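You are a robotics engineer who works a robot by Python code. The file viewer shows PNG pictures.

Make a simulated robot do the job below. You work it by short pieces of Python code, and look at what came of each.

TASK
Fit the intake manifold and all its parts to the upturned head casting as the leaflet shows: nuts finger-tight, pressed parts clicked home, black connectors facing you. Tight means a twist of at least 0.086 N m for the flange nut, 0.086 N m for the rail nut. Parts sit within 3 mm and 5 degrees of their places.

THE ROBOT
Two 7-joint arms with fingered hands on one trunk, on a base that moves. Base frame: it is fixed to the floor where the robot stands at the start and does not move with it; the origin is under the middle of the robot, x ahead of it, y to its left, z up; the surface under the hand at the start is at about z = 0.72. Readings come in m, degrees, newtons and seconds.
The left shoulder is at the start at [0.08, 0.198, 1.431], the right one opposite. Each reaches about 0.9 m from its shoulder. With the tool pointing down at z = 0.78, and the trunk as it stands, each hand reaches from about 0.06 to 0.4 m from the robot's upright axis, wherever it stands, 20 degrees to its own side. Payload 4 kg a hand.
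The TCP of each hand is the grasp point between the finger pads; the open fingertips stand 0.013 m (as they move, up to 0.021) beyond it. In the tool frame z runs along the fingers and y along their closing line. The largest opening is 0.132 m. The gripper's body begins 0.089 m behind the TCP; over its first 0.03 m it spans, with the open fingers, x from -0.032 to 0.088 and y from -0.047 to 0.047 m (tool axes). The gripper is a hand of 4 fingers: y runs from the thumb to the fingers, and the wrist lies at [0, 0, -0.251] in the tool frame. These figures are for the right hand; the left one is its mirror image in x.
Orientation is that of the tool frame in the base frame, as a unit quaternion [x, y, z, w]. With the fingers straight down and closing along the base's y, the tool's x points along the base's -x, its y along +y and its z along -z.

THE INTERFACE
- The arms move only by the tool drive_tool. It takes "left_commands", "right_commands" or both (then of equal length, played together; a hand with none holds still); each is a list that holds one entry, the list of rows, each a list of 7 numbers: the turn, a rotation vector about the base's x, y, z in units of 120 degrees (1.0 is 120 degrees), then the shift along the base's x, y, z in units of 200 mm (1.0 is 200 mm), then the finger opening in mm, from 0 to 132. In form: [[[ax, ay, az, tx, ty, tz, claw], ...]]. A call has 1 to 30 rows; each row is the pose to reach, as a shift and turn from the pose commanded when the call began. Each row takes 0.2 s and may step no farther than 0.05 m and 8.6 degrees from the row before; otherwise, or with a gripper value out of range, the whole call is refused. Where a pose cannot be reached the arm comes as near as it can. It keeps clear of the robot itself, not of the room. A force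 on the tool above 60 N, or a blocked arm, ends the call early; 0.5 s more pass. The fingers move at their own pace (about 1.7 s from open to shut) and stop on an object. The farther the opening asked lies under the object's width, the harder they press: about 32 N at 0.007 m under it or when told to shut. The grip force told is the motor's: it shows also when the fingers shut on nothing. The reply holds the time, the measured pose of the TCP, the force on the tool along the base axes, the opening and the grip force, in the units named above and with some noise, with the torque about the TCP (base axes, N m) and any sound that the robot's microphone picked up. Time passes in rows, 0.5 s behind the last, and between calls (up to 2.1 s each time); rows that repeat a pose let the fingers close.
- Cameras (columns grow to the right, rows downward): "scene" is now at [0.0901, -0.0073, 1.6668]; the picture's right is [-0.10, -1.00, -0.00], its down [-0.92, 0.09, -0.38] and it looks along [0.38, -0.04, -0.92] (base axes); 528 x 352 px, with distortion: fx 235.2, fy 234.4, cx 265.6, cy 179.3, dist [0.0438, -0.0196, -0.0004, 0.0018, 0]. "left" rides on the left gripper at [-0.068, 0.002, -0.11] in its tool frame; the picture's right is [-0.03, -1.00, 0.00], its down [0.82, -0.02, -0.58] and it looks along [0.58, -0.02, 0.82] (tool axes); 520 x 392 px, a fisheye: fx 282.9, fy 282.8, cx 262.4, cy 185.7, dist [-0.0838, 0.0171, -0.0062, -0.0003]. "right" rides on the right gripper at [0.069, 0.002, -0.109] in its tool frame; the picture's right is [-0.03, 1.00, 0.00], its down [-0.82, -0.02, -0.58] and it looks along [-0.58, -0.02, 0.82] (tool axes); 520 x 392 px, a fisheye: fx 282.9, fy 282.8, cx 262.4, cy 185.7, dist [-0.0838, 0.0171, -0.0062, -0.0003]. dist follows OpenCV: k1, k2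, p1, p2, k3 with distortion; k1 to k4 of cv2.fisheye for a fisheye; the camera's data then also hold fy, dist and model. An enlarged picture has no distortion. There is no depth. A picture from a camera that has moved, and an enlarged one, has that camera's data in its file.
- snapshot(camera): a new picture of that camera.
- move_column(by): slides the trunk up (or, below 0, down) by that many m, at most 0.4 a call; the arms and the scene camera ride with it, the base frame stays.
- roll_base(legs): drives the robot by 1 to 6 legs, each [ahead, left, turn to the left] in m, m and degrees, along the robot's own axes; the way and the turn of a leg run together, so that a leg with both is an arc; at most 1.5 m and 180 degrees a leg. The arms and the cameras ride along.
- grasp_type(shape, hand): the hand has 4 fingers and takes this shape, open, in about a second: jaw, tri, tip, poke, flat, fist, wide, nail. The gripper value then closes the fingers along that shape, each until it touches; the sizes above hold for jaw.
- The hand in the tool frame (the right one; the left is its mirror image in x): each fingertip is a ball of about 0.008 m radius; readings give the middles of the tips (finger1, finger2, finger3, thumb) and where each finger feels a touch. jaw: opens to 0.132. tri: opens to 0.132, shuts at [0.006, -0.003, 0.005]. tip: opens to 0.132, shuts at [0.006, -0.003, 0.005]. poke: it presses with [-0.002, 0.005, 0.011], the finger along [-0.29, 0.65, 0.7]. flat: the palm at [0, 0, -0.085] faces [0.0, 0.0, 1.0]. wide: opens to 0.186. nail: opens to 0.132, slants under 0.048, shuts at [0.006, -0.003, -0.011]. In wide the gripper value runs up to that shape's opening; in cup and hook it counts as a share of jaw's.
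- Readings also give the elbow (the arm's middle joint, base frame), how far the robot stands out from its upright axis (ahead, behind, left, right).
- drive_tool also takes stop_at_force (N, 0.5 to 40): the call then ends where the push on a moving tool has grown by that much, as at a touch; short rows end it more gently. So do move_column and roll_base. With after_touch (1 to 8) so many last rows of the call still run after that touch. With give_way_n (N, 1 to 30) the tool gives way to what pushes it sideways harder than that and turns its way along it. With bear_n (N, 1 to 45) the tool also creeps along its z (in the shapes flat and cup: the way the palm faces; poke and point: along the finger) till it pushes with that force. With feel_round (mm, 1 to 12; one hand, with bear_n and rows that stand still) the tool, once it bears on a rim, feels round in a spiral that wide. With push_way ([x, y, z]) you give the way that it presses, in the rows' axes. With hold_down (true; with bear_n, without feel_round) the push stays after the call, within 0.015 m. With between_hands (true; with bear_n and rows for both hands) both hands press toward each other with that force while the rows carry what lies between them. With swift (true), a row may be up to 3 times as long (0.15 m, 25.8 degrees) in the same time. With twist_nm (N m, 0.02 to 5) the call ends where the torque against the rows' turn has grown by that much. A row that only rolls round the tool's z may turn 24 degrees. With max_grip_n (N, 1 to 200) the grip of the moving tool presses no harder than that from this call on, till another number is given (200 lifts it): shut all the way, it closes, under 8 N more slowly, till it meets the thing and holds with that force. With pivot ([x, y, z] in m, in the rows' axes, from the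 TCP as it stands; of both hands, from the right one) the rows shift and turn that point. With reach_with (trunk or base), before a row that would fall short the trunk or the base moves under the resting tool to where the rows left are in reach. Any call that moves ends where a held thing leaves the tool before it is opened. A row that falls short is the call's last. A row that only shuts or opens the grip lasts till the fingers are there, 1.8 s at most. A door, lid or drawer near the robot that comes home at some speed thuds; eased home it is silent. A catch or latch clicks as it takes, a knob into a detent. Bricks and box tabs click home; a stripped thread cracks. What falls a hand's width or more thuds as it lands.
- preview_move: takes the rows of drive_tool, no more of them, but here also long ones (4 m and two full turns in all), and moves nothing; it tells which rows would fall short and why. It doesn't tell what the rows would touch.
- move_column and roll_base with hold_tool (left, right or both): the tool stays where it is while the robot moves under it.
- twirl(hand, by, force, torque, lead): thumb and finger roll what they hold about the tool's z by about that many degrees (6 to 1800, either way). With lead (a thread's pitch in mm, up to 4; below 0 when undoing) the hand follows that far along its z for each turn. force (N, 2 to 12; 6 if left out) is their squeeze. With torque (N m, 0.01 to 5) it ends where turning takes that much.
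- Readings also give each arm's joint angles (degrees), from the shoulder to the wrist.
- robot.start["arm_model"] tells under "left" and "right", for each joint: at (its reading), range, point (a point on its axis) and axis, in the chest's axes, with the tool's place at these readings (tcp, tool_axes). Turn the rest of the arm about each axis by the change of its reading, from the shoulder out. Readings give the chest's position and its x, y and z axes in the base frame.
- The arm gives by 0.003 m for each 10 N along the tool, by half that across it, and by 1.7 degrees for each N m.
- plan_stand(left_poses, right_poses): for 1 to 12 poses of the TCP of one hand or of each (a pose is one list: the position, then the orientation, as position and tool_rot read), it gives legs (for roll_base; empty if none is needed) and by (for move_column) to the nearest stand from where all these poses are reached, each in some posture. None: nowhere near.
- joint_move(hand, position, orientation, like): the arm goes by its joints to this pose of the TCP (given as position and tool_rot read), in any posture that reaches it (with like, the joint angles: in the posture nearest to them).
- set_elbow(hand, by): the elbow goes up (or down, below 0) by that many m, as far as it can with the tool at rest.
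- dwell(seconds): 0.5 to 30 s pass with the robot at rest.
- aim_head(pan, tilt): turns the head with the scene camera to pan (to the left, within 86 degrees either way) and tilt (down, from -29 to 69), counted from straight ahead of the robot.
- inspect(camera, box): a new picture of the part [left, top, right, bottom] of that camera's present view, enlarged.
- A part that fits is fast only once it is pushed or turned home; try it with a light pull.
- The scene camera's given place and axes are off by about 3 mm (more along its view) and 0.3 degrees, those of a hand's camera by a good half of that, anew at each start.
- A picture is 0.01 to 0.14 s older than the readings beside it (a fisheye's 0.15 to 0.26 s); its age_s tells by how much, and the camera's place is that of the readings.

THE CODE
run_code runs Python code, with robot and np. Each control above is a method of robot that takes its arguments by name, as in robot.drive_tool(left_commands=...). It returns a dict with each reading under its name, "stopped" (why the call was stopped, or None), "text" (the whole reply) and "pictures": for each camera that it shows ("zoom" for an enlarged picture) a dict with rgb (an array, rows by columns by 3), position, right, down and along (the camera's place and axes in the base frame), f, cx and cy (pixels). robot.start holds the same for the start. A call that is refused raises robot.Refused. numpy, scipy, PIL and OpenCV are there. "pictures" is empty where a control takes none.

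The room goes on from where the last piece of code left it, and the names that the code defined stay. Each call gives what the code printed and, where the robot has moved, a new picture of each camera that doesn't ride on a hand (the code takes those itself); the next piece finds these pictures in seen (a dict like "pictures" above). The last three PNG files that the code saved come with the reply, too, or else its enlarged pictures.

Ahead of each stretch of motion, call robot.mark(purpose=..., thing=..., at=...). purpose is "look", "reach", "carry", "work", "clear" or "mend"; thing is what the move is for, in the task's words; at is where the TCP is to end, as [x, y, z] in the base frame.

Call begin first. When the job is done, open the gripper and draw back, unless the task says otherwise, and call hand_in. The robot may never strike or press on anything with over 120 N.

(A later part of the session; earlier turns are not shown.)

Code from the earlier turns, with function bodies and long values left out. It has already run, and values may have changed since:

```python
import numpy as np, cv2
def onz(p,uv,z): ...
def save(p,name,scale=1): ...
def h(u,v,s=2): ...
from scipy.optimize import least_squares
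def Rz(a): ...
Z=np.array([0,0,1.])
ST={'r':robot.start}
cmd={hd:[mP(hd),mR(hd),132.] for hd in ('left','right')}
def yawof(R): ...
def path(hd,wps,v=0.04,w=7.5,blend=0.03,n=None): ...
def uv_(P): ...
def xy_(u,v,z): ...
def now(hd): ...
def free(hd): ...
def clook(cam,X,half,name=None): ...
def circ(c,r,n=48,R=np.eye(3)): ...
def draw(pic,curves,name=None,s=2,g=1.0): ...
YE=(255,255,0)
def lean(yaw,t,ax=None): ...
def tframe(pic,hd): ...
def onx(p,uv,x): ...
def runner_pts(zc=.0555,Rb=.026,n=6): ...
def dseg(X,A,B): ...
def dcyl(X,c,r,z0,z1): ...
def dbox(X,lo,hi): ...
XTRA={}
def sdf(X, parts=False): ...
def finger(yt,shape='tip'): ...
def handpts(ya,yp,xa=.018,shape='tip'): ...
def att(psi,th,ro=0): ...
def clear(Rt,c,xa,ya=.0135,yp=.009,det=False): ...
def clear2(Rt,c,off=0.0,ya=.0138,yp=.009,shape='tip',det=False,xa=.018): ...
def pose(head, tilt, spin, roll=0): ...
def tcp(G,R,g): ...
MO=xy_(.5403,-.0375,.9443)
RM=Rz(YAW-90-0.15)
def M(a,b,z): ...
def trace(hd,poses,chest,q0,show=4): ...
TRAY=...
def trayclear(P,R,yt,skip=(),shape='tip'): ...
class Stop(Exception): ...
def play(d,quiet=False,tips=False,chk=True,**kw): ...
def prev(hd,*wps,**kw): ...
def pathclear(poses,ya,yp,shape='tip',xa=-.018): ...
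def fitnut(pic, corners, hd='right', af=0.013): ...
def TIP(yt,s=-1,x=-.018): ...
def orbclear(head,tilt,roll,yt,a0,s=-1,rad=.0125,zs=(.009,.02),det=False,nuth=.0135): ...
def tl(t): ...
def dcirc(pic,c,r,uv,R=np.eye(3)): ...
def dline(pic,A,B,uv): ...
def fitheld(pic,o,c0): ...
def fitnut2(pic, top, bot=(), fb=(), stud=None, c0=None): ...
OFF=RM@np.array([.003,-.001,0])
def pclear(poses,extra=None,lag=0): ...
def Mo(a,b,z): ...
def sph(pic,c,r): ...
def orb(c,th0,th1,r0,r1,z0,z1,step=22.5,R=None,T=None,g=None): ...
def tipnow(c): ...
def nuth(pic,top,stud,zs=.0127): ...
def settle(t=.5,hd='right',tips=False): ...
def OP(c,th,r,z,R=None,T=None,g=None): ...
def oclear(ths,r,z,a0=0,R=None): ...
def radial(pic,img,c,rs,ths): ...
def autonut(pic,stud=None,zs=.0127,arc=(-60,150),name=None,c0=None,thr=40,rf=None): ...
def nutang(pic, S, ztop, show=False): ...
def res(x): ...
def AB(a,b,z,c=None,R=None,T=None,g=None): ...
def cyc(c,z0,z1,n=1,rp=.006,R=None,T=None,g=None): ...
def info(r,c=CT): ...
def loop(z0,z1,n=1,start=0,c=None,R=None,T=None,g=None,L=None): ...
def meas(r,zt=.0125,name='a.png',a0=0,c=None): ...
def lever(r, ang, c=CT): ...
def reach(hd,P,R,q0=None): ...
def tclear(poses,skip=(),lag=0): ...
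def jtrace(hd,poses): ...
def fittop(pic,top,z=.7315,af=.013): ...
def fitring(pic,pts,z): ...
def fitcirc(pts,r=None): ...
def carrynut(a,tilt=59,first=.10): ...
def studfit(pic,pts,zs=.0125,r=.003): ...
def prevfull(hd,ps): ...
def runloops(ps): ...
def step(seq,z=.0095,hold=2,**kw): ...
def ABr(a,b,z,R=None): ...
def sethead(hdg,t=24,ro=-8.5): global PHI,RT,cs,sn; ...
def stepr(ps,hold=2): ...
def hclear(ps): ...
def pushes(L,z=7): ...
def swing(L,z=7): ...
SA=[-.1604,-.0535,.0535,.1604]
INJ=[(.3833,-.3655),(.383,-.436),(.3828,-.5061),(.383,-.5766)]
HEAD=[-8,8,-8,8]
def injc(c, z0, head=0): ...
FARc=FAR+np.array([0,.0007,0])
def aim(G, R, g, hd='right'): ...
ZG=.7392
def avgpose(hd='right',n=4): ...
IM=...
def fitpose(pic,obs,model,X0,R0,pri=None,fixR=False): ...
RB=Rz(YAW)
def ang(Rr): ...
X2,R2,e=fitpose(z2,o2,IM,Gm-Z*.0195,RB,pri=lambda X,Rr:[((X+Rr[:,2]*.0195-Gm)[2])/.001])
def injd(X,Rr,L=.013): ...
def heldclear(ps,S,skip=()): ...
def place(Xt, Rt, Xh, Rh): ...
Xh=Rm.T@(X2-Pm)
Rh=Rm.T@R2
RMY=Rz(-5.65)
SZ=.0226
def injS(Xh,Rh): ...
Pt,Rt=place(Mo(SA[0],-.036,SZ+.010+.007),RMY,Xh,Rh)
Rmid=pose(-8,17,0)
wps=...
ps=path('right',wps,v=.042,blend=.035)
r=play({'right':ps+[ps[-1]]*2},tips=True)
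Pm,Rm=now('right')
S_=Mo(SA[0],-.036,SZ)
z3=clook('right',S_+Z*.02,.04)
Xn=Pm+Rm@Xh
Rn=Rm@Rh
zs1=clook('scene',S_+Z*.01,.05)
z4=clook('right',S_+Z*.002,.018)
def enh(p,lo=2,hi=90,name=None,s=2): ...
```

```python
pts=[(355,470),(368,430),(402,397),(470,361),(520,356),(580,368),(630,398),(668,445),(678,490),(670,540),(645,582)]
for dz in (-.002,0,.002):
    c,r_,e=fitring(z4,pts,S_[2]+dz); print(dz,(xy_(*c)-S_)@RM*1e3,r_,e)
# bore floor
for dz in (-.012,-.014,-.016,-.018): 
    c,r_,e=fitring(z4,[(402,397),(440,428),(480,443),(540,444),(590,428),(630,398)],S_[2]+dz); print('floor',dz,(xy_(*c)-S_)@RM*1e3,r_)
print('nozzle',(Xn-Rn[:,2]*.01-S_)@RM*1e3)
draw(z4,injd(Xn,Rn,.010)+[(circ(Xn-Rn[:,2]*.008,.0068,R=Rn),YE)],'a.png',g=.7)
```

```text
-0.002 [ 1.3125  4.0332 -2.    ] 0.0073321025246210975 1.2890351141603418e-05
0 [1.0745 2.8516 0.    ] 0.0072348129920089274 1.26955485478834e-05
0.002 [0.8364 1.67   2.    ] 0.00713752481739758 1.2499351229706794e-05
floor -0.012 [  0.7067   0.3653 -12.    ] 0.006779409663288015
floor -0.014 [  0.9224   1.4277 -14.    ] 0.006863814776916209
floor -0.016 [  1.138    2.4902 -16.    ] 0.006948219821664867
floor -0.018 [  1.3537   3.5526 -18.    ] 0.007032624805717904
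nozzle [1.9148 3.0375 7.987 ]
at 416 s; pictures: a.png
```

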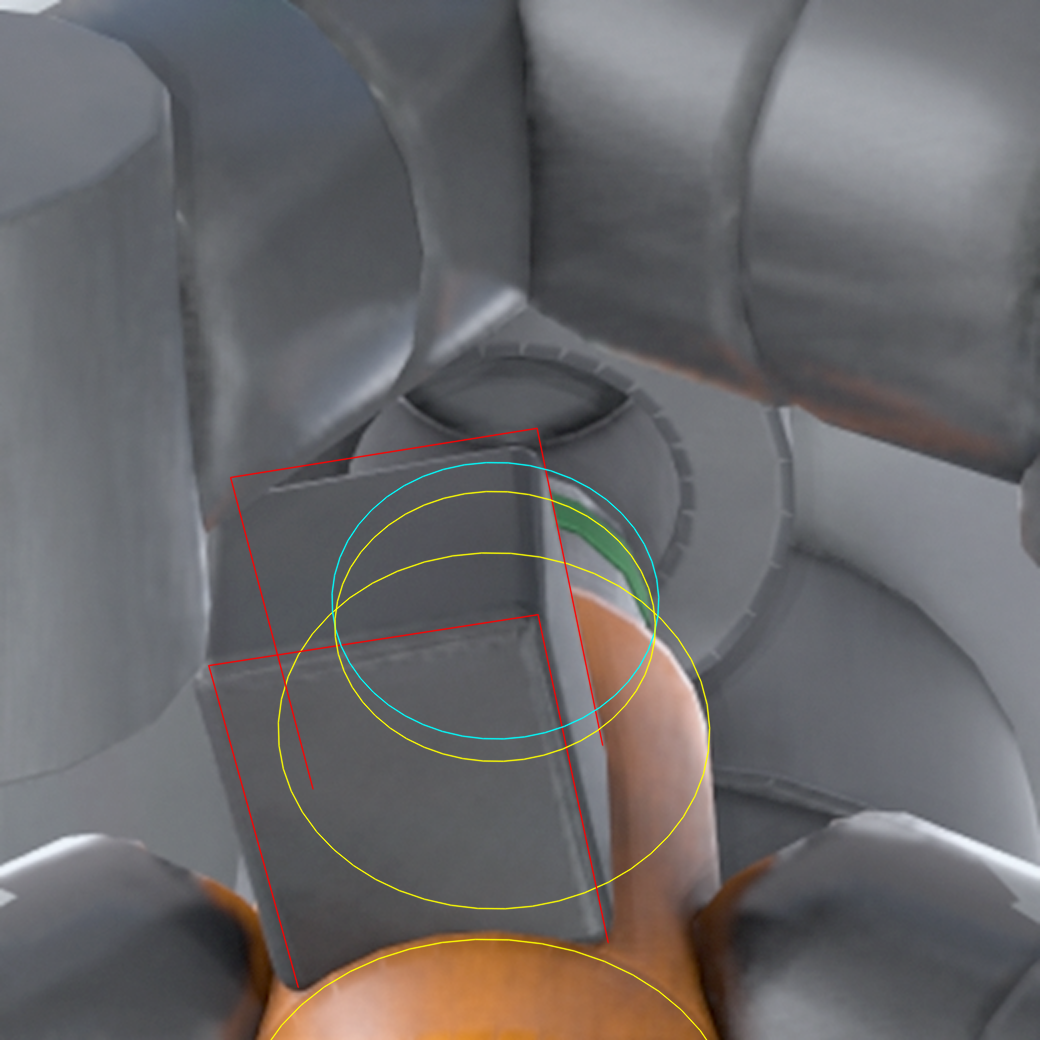

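```python
P,Rc_,_=cmd['right']; P=P+RM@np.array([-.0009,-.0007,0])
r=play({'right':[(P-Z*d,Rc_,0) for d in (.004,.008,.012,.016,.019,.022,.022)]},stop_at_force=4,tips=True)
def injnow(S_,name='a.png',half=.03):
    Pm,Rm=now('right'); Xn=Pm+Rm@Xh; Rn=Rm@Rh
    print('nozzle',np.round((Xn-Rn[:,2]*.01-S_)@RM*1e3,1),ang(Rn),'F(M)',np.round(np.array(ST['r']['right_force'])@RM,1))
    z=clook('right',S_+Z*.016,half); draw(z,injd(Xn,Rn,.01)[1:5],name,g=.7); return z
z5=injnow(S_)
```

```text
R t418.0 [0.4965 0.0757 0.9871] uv [0.487 0.123] yaw -14.9 tilt [ 2.2 -1.4] F [0.5, -1.8, 0.9] M [0.01, 0.01, -0.01] op 0.0023 gf 16.0
   tips [[0.0181, 0.0033, 0.0038], [-0.0177, 0.0104, 0.0044], [-0.0179, -0.0119, 0.0039], [0.0177, -0.0029, 0.0043]]
   | right_touch: [-, [-0.0184, 0.0074, 0.0041], [-0.0185, -0.0102, 0.0036], -] | heard: snap | stops so far: 1 | stopped in row 7 (right hand): the force on the tool changed by as much as was asked; the commanded pose now lies on the row's line, as far along as the tool got
nozzle [  0.6   1.3 -13.3] [-0.4  0.2 -0.3] F(M) [1.7 0.7 0.9]
at 418 s; pictures: scene, a.png
```

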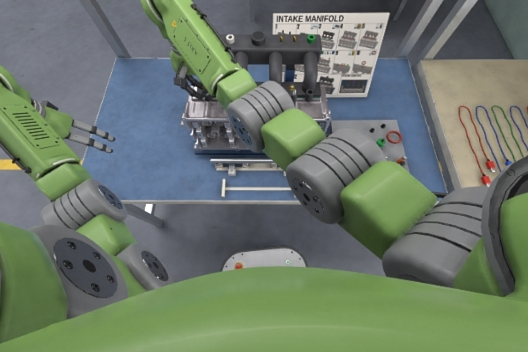

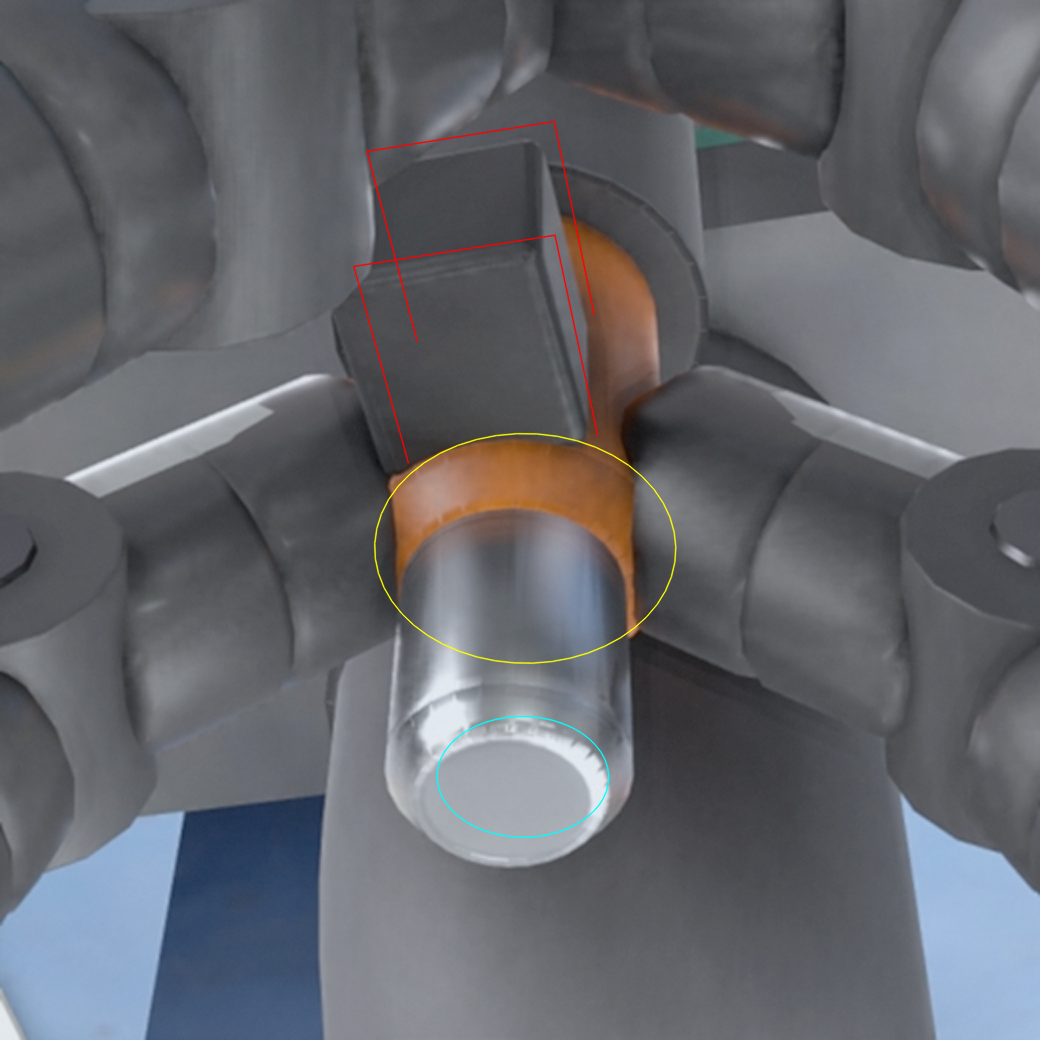

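```python
o={'top':(503,797),'tr':(535,252),'br':(537,142),'jl':(392,472),'jr':(585,440)}
X3,R3_,e=fitpose(z5,o,IM,S_-Z*.002,RB,pri=lambda X,Rr:[(X[2]-S_[2]+.002)/.002]); print((X3-S_)@RM*1e3,ang(R3_),e.ravel())
robot.mark(purpose='work',thing='first injector',at=cmd['right'][0].tolist())
P,Rc_,_=cmd['right']
r=play({'right':[(P-Z*d,Rc_,0) for d in (.002,.003,.003)]},tips=True); z6=injnow(S_,'a.png')
r=play({'right':[(P+Z*d,Rc_,0) for d in (0,.002,.002,.002)]},tips=True); z7=injnow(S_,'b.png')
```

```text
[ 1.0953  1.2092 -3.3593] [0.5 1.7 0.4] [ 1. -5. -0.  2.  1. -9.  2.  4. -3.  8.]
R t418.7 [0.4973 0.0766 0.9877] uv [0.4877 0.1239] yaw -15.0 tilt [ 2.5 -1.3] F [0.3, -1.0, 3.4] M [0.01, -0.07, 0.0] op 0.0023 gf 16.0
   tips [[0.0181, 0.0033, 0.0038], [-0.0177, 0.0104, 0.0044], [-0.0179, -0.0119, 0.0039], [0.0177, -0.0029, 0.0043]]
   | right_touch: [-, [-0.0178, 0.007, 0.0037], [-0.0177, -0.0099, 0.0037], -] | stops so far: 1
nozzle [ -0.3   2.1 -12.6] [-0.3  0.  -0.4] F(M) [1.  0.4 3.4]
R t419.6 [0.4971 0.0766 0.9885] uv [0.4874 0.1239] yaw -14.8 tilt [ 2.2 -1.4] F [0.3, -1.4, -3.0] M [0.02, 0.04, -0.02] op 0.0022 gf 15.9
   tips [[0.0181, 0.0033, 0.0038], [-0.0177, 0.0104, 0.0044], [-0.0183, -0.0135, 0.004], [0.0177, -0.0029, 0.0043]]
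   | right_mean force: [0.76, -1.77, -2.83] | right_touch: [-, [-0.0184, 0.0075, 0.0043], [-0.0174, -0.0102, 0.0035], -] | stops so far: 1
nozzle [ -0.3   1.7 -11.9] [-0.5  0.3 -0.2] F(M) [ 1.4  0.4 -3. ]
at 420 s; pictures: scene, a.png, b.png
```

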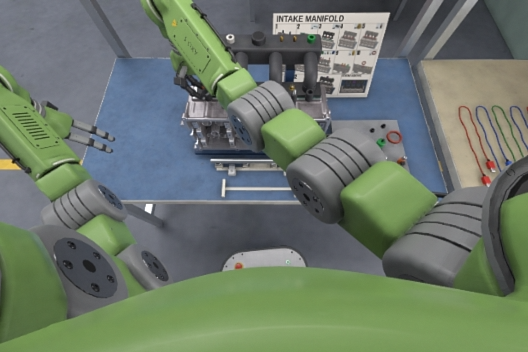

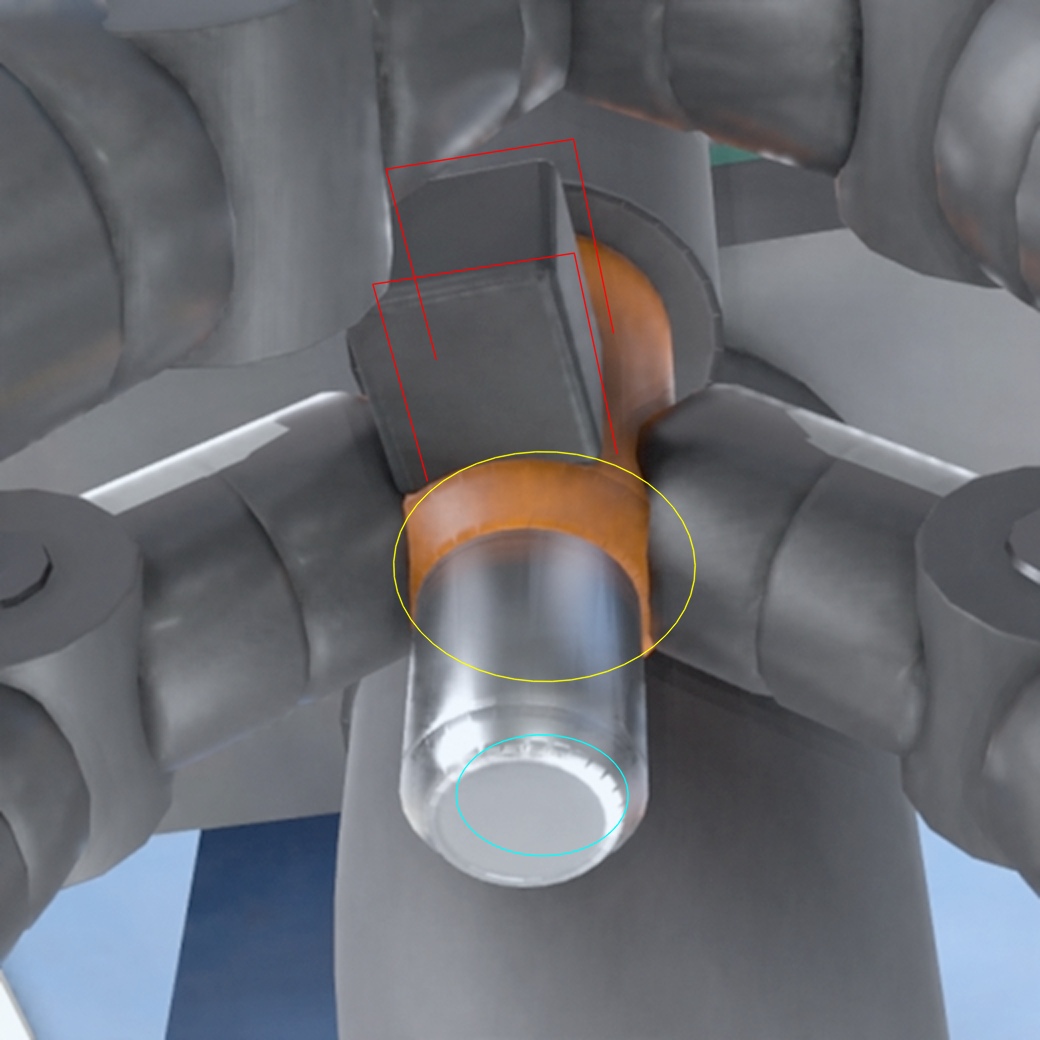

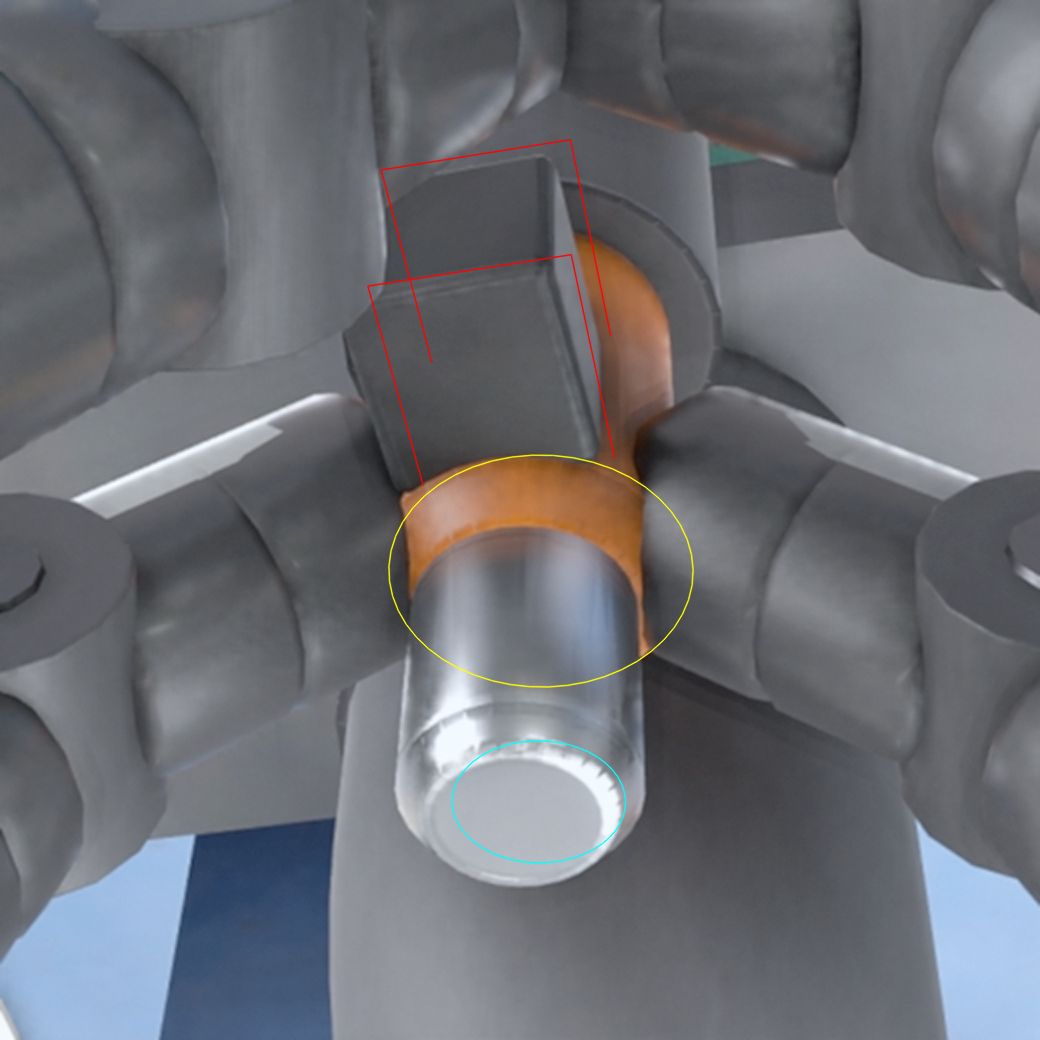

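```python
def addinj(i):
    a=SA[i]
    XTRA['inj%d'%i]=lambda X,a=a:np.minimum(np.minimum(dcyl(X,(a,-.036),.009,.02,.046),dcyl(X,(a,-.036),.006,.02,.064)),dbox(X,(a-.0055,-.057,.032),(a+.0055,-.036,.045)))
for k in ('inj1','con1'): TRAY.pop(k,None)
addinj(0)
def leave_to(i,head,zh=.775):
    P,Rc_,_=cmd['right']; R=pose(head,3,0); Pa=tcp(xy_(*INJ[i],zh),R,FARc); u0,v0,_=uv_(P)
    wps=[(P+Z*.05,Rc_,30)]
    if v0>0: wps+=[(xy_(.44,v0-.07,1.055),pose(-4,12,0),32)]
    elif v0>-.1: wps+=[(xy_(.44,v0-.06,1.055),pose(0,12,0),32)]
    wps+=[(xy_(.41,min(-.25,v0-.13),1.02),pose(0,16,0),32),(xy_(.378,INJ[i][1]+.03,.90),pose(head,10,0),32),(Pa+Z*.04,R,32),(Pa,R,32)]
    ps=path('right',wps,v=.044,blend=.03)
    print(len(ps),[pclear([q])[0] for q in ps[:8]],tclear(ps)); return ps,R
P,Rc_,_=cmd['right']; cmd_keep=[P.copy(),Rc_.copy(),0]
ps,R=leave_to(1,HEAD[1])
ps=[(P-Z*.002,Rc_,30)]+[(p,r_,max(g,30)) for p,r_,g in ps]
print([pclear([q]) for q in ps[:8]]); print(np.round(jtrace('right',ps))[::3]); print(prevfull('right',ps))
```

```text
20 [0.8, 19.4, 31.2, 34.7, 49.2, 78.6, 47.2, 28.7] (10.0, 19, 'inj2')
[(6.0, (0, 'inj0', 12)), (9.0, (0, 'inj0', 12)), (19.4, (0, 'inj0', 0)), (31.2, (0, 'post', 12)), (34.7, (0, 'post', 0)), (49.2, (0, 'post', 0)), (78.6, (0, 'post', 4)), (47.2, (0, 'post', 12))]
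[[-32.  65.  -2.  42. 130. 131.  89.   0.]
 [-32.  37.  37.  48. 105. 157.  62.   0.]
 [-23.   5.  67.  57. 100. 162.  45.   0.]
 [ -8. -12.  74.  70. 105. 160.  32.   0.]
 [ 10. -18.  70.  78. 117. 154.  20.   0.]
 [ 25. -18.  62.  75. 132. 140.  12.   0.]
 [ 32.  -9.  49.  64. 138. 126.  11.   0.]]
every row is in reach
right fingertips at the last pose, as now bent (base frame): [[0.304, -0.465, 0.775], [0.34, -0.457, 0.777], [0.341, -0.48, 0.777], [0.305, -0.472, 0.775]]
at 420 s; pictures: scene
```

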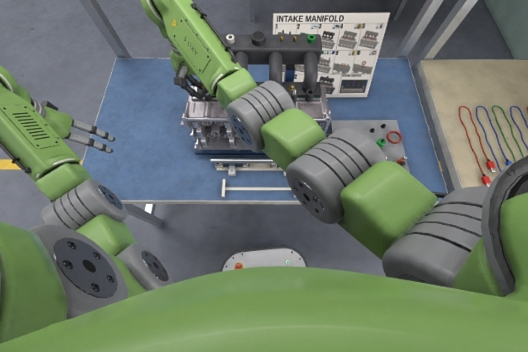

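```python
def release(g=30,dz=-.002):
    P,Rc_,g0=cmd['right']; P=P+Z*dz
    return [(P,Rc_,g0),(P,Rc_,g)]
robot.mark(purpose='clear',thing='first injector',at=(cmd['right'][0]+Z*.05).tolist())
r=play({'right':release()},tips=True)
ps,R=leave_to(1,HEAD[1])
robot.mark(purpose='reach',thing='second injector',at=tcp(xy_(*INJ[1],ZG),R,FARc).tolist())
r=play({'right':ps+[ps[-1]]*2},tips=True)
def hoverpic(i):
    z=clook('right',xy_(*INJ[i],.745),.03); draw(z,injd(xy_(*INJ[i],.7205),RB)[1:5],'a.png'); return z
z1=hoverpic(1)
zs1=clook('scene',Mo(SA[0],-.036,.04),.05,'b.png')
```

```text
R t420.8 [0.497  0.0764 0.9885] uv [0.4874 0.1236] yaw -14.8 tilt [ 2.2 -1.4] F [0.3, 0.3, 0.2] M [0.02, 0.0, -0.01] op 0.0301 gf 0.1
   tips [[0.018, 0.0231, 0.0058], [-0.0186, 0.0239, 0.0051], [-0.0182, -0.0242, 0.0058], [0.0185, -0.0228, 0.0042]]
   | stops so far: 1
20 [9.0, 17.9, 30.5, 34.5, 49.0, 78.4, 47.4, 28.7] (10.0, 19, 'inj2')
R t426.1 [ 0.3216 -0.4693  0.7824] uv [ 0.3651 -0.4363] yaw 2.6 tilt [3.2 0. ] F [0.1, 0.4, -0.7] M [0.01, 0.02, -0.01] op 0.032 gf 0.1
   tips [[0.018, 0.024, 0.0062], [-0.0186, 0.0239, 0.0051], [-0.0182, -0.0242, 0.0058], [0.0178, -0.0238, 0.0047]]
   | right_mean force: [0.28, 0.01, -0.01] | stops so far: 1
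at 426 s; pictures: scene, a.png, b.png
```

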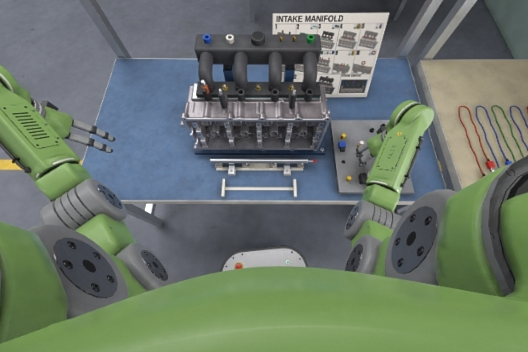

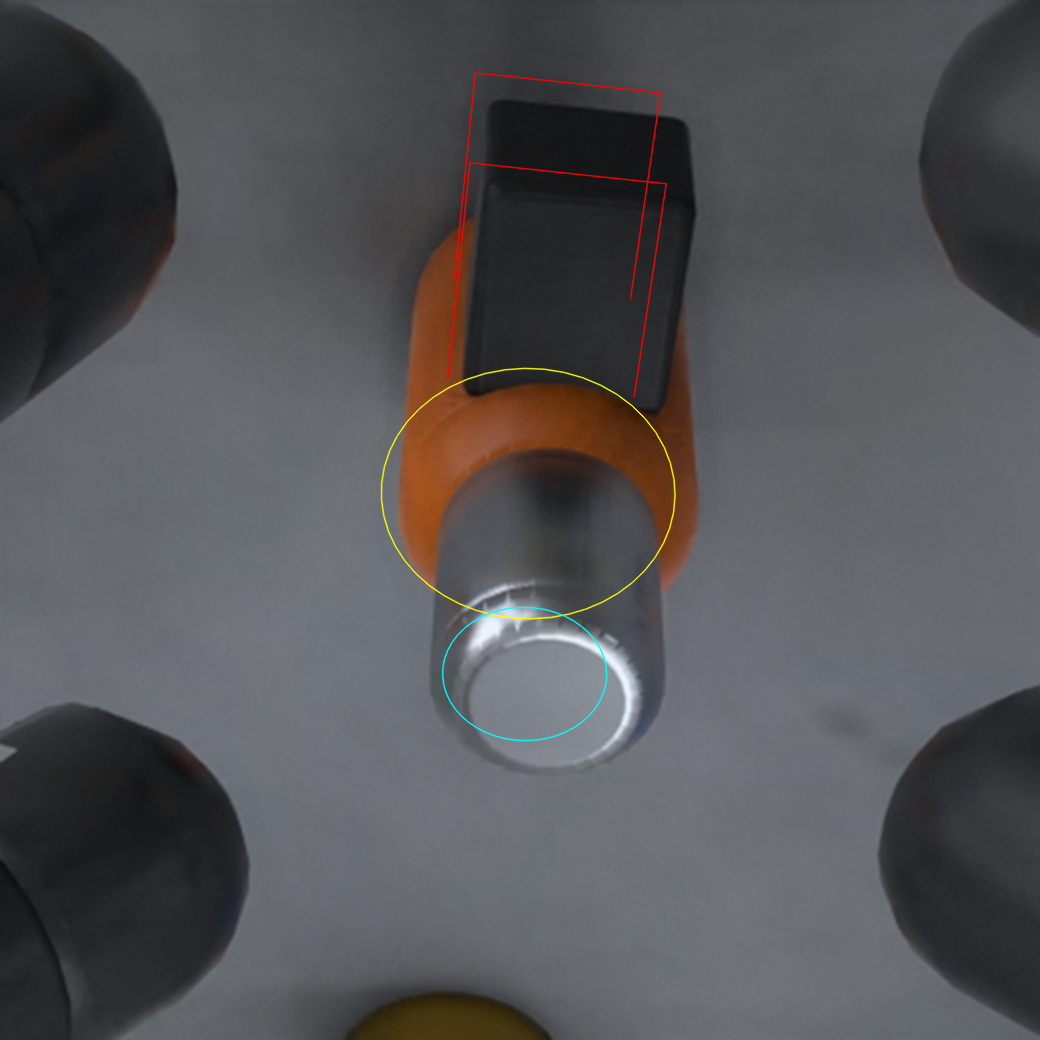

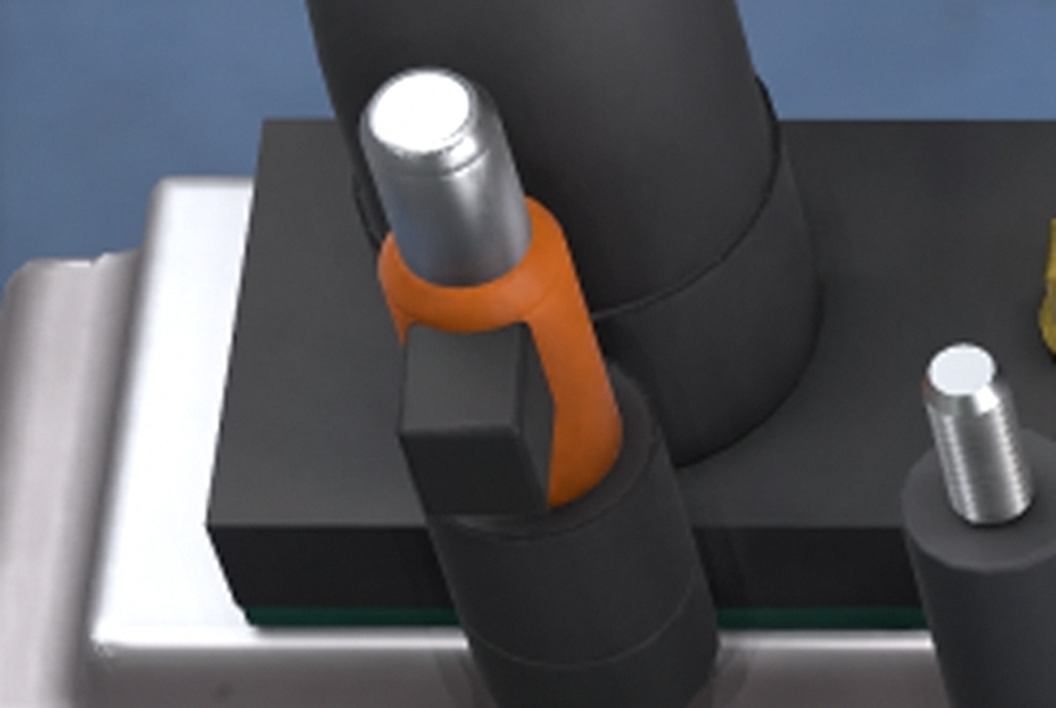

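```python
def injfit(z,o,i):
    X,Rr,e=fitpose(z,o,IM,xy_(*INJ[i],.7205),RB,pri=lambda X,Rr:np.r_[(X[2]-.7205)/.0003,Rr[:2,2]/.005]); print(uv_(X),ang(Rr),e.ravel()); return X,Rr
def pickinj(i,X,R):
    G=X+Z*.019+R@np.array([0,-.0003,0]); P,Rc_=aim(G,R,FARc)
    ps=path('right',[(P,Rc_,30)],n=4); print(tclear(ps,skip=('inj%d'%(i+1),'con%d'%(i+1))))
    r=play({'right':ps+[(P,Rc_,0)]*3},max_grip_n=16,tips=True)
    Pm,Rm=now('right'); print('grip point',uv_(Pm+Rm@FARc),'wanted',uv_(G))
    return r
X,Rr=injfit(z1,{'top':(548,703),'tl':(487,188),'tr':(692,208),'br':(686,120),'bl':(490,101),'jl':(467,392),'jr':(660,412)},1)
r=pickinj(1,X,R)
Pm,Rm=now('right'); Gm=Pm+Rm@FARc
z2=clook('right',Gm-Z*.002,.03,'a.png')
```

```text
[ 0.384  -0.4345  0.7207] [0.  0.2 0.4] [ 1. -7.  5.  0. -5. -0. -5. -4.  6. -4.  3.  9. -4.  7.]
(6.4, 3, 'tray')
R t429.2 [ 0.3226 -0.4735  0.7417] uv [ 0.3665 -0.4404] yaw 2.6 tilt [2.9 0.1] F [-0.7, -0.6, 0.2] M [0.0, 0.0, -0.01] op 0.0043 gf 15.9
   tips [[0.0179, 0.0039, 0.0048], [-0.0174, 0.0149, 0.0055], [-0.0179, -0.0131, 0.0051], [0.0178, -0.0054, 0.004]]
   | right_mean force: [-0.03, 0.01, -0.59] | right_touch: [-, [-0.0187, 0.0098, 0.0045], [-0.0178, -0.0087, 0.005], -] | stops so far: 1
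grip point [ 0.3845 -0.4372  0.7377] wanted [ 0.384  -0.4348  0.7397]
at 429 s; pictures: scene, a.png
```

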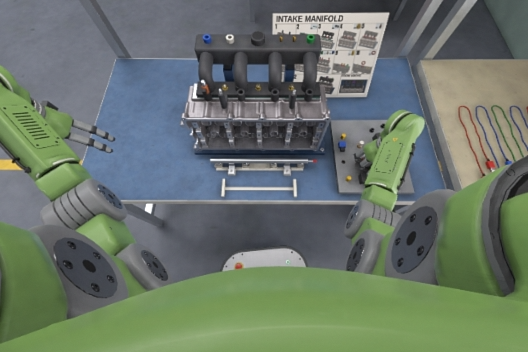

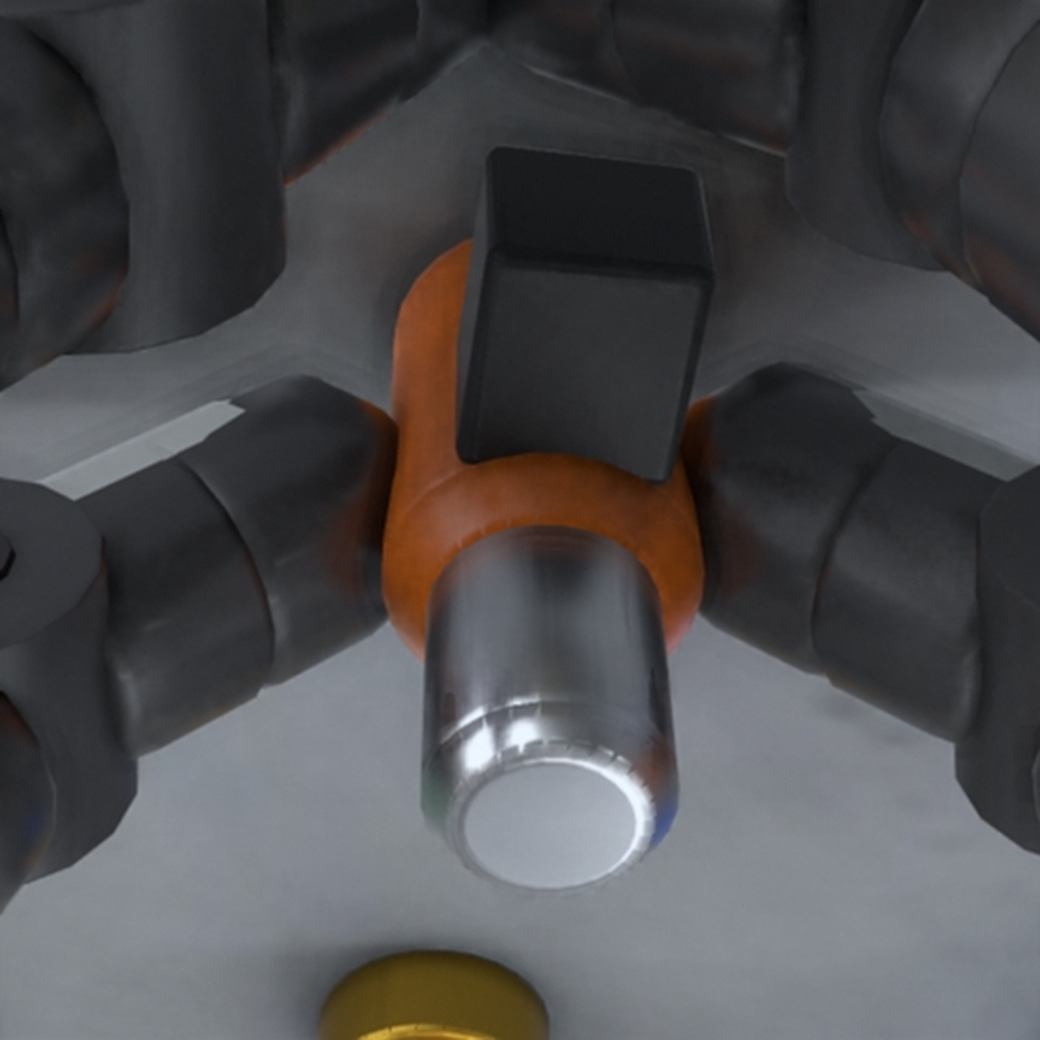

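```python
def inhand(z,o,zg):
    Pm,Rm=now('right'); Gm=Pm+Rm@FARc
    X,Rr,e=fitpose(z,o,IM,Gm-Z*zg,RB,pri=lambda X,Rr:[((X+Rr[:,2]*zg-Gm)[2])/.001]); print(uv_(X),ang(Rr),e.ravel(),'in tool',Rm.T@(X+Rr[:,2]*zg-Pm))
    return Rm.T@(X-Pm),Rm.T@Rr
def carryinj(i):
    P,Rc_,_=cmd['right']; S_=Mo(SA[i],-.036,SZ)
    Pt,Rt=place(S_+Z*(.010+.009),RMY,Xh,Rh); v1=uv_(Pt)[1]; v0=uv_(P)[1]; hd_=HEAD[i]
    lift=[(P+Z*d,Rc_,0) for d in (.003,.009,.019)]
    keep=cmd['right']; cmd['right']=[P+Z*.019,Rc_,0]
    wps=[(P+Z*.075,Rc_),(xy_(.38,min(v0+.08,-.35),.94),pose(hd_,14,0))]
    if v1>-.15: wps+=[(xy_(.41,-.25,1.03),pose(hd_,17,0)),(xy_(.455,v1-.06,1.06),pose(hd_,10,0))]
    else: wps+=[(xy_(.43,v1-.09,1.04),pose(hd_,14,0))]
    wps+=[(Pt+Z*.035,Rt),(Pt,Rt)]
    ps=lift+path('right',wps,v=.043,blend=.03); cmd['right']=keep
    print(len(ps),pclear(ps),heldclear(ps[:-1],injS(Xh,Rh)),tclear(ps[1:],skip=('inj%d'%(i+1),'con%d'%(i+1))))
    return ps,S_,Pt
def seatpic(S_):
    Pm,Rm=now('right'); Xn=Pm+Rm@Xh; Rn=Rm@Rh; print('nozzle',np.round((Xn-Rn[:,2]*.01-S_)@RM*1e3,1),ang(Rn))
    z=clook('right',S_+Z*.004,.018); enh(z,1,93,'a.png')
    z_=clook('right',S_+Z*.03,.035); draw(z_,injd(Xn,Rn,.01)[1:],'b.png',g=.7)
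    return z,z_
Xh,Rh=inhand(z2,{'top':(548,826),'tl':(487,258),'tr':(712,278),'bl':(492,150),'br':(696,170),'jl':(462,460),'jr':(668,480)},.0172)
ps,S_,Pt=carryinj(1)
robot.mark(purpose='carry',thing='second injector',at=(Pt-Z*.021).tolist())
r=play({'right':ps+[ps[-1]]*2},tips=True)
z4,z4b=seatpic(S_)
```

```text
[ 0.3839 -0.4357  0.7216] [ 0.9 -1.   0.1] [ 1. -7.  5.  1. -8.  3.  5. -8. -2. -7.  3.  9. -4.  9.] in tool [-0.0174  0.002   0.0038]
20 (13.1, (19, 'runner', 12)) (13.2, 18, 'runner') (7.6, 0, 'thr')
R t434.6 [ 0.484  -0.0388  1.0066] uv [0.4855 0.0078] yaw 2.4 tilt [ 2.2 -0.8] F [0.1, -0.1, -0.8] M [0.01, 0.03, -0.01] op 0.0043 gf 15.8
   tips [[0.0179, 0.0039, 0.0048], [-0.0174, 0.0149, 0.0055], [-0.0179, -0.0131, 0.0051], [0.0178, -0.0054, 0.004]]
   | right_mean force: [-0.06, -0.1, 0.05] | right_touch: [-, [-0.0194, 0.0102, 0.0045], [-0.0182, -0.0079, 0.0051], -] | stops so far: 1
nozzle [ 1.  -0.7  9.4] [-0.  -0.3 -0.1]
at 435 s; pictures: scene, a.png, b.png
```

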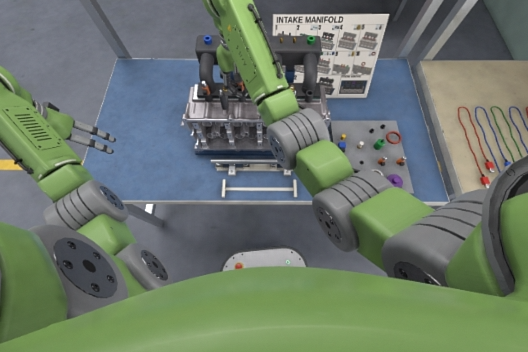

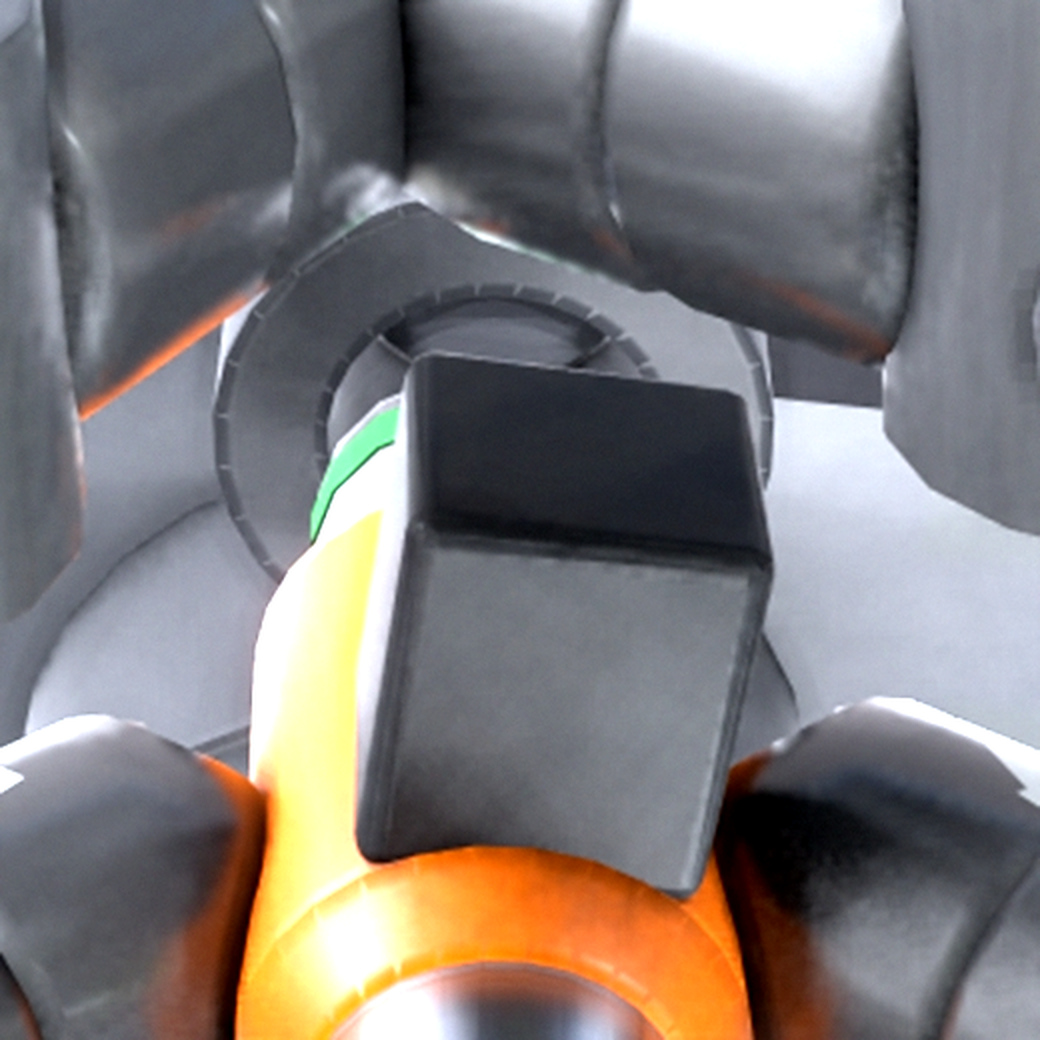

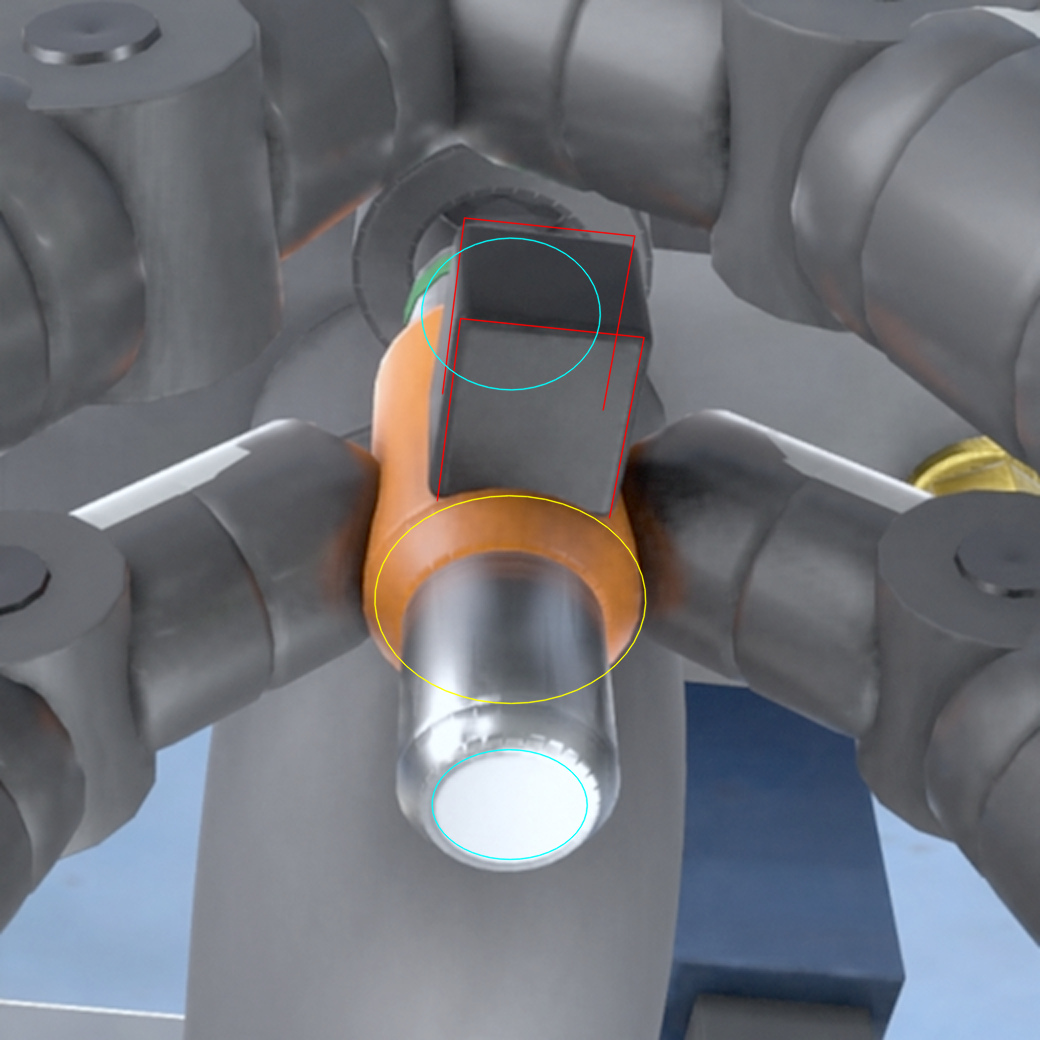

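```python
def ringr(pic,pts,z,r,x0):
    W=np.array([onz(pic,h(*q),z) for q in pts])[:,:2]
    s=least_squares(lambda x:np.linalg.norm(W-x,axis=1)-r,np.array(x0[:2]),x_scale=.001); return np.r_[s.x,z],np.round(s.fun*1e3,2)
def seatfit(z4,pts,S_):
    c,r_,e=fitring(z4,pts,S_[2]); c2,e=ringr(z4,pts,S_[2],.00722,S_); print('seat',np.round((xy_(*c)-S_)@RM*1e3,1),round(r_,5),np.round((c2-S_)@RM*1e3,1)); return c2
Sf=seatfit(z4,[(330,440),(333,400),(352,362),(385,333),(440,305),(490,298),(545,303),(590,322),(620,347),(645,378)],S_)
Xh_,Rh_=inhand(z4b,{'top':(510,807),'tl':(455,322),'tr':(650,342),'bl':(463,223),'br':(638,243),'jl':(433,494),'jr':(612,514)},.0172)
Pm,Rm=now('right'); Xn=Pm+Rm@Xh_; Rn=Rm@Rh_; print('nozzle',np.round((Xn-Rn[:,2]*.01-S_)@RM*1e3,1))
c,e=ringr(z4,[(400,405),(365,425),(335,455),(312,510)],Xn[2]-.0085,.007,Xn); print((c-S_)@RM*1e3,e)
```

```text
seat [1.4 1.2 0. ] 0.00735 [1.5 1.  0. ]
[0.5026 0.0121 0.9856] [-0.   0.7 -0.3] [-1. -2.  6.  0. -6. -0.  3. -4. -3. -6.  4.  7. -3.  5.] in tool [-0.0176  0.002   0.0045]
nozzle [ 1.  -1.   8.7]
[ 2.2986 -0.4702 10.1622] [-0.01  0.01  0.01 -0.01]
at 435 s; pictures: none, as the robot has not moved
```

```python
Xh,Rh=Xh_,Rh_
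def insert(da,db,depth,F=5):
    P,Rc_,_=cmd['right']; P=P+RM@np.array([da,db,0])
    ds=list(np.arange(.004,depth-.001,.0045))+[depth,depth]
    return play({'right':[(P-Z*d,Rc_,0) for d in ds]},stop_at_force=F,tips=True)
r=insert(-.0002,.0012,.024)
z5=injnow(S_)
```

```text
R t436.5 [ 0.4874 -0.0375  0.9853] uv [0.4887 0.0094] yaw 2.2 tilt [ 2.  -0.8] F [-0.7, -1.7, 2.8] M [0.02, -0.02, -0.01] op 0.0043 gf 15.6
   tips [[0.0176, 0.0027, 0.0044], [-0.0181, 0.0128, 0.0037], [-0.0181, -0.0109, 0.0035], [0.0178, -0.0054, 0.0044]]
   | right_touch: [-, [-0.0175, 0.0097, 0.0037], [-0.0182, -0.0082, 0.0041], -] | heard: snap | stops so far: 1
nozzle [ -0.6   2.2 -12.7] [-0.   0.8 -0.5] F(M) [ 1.8 -0.5  2.8]
at 436 s; pictures: scene, a.png
```

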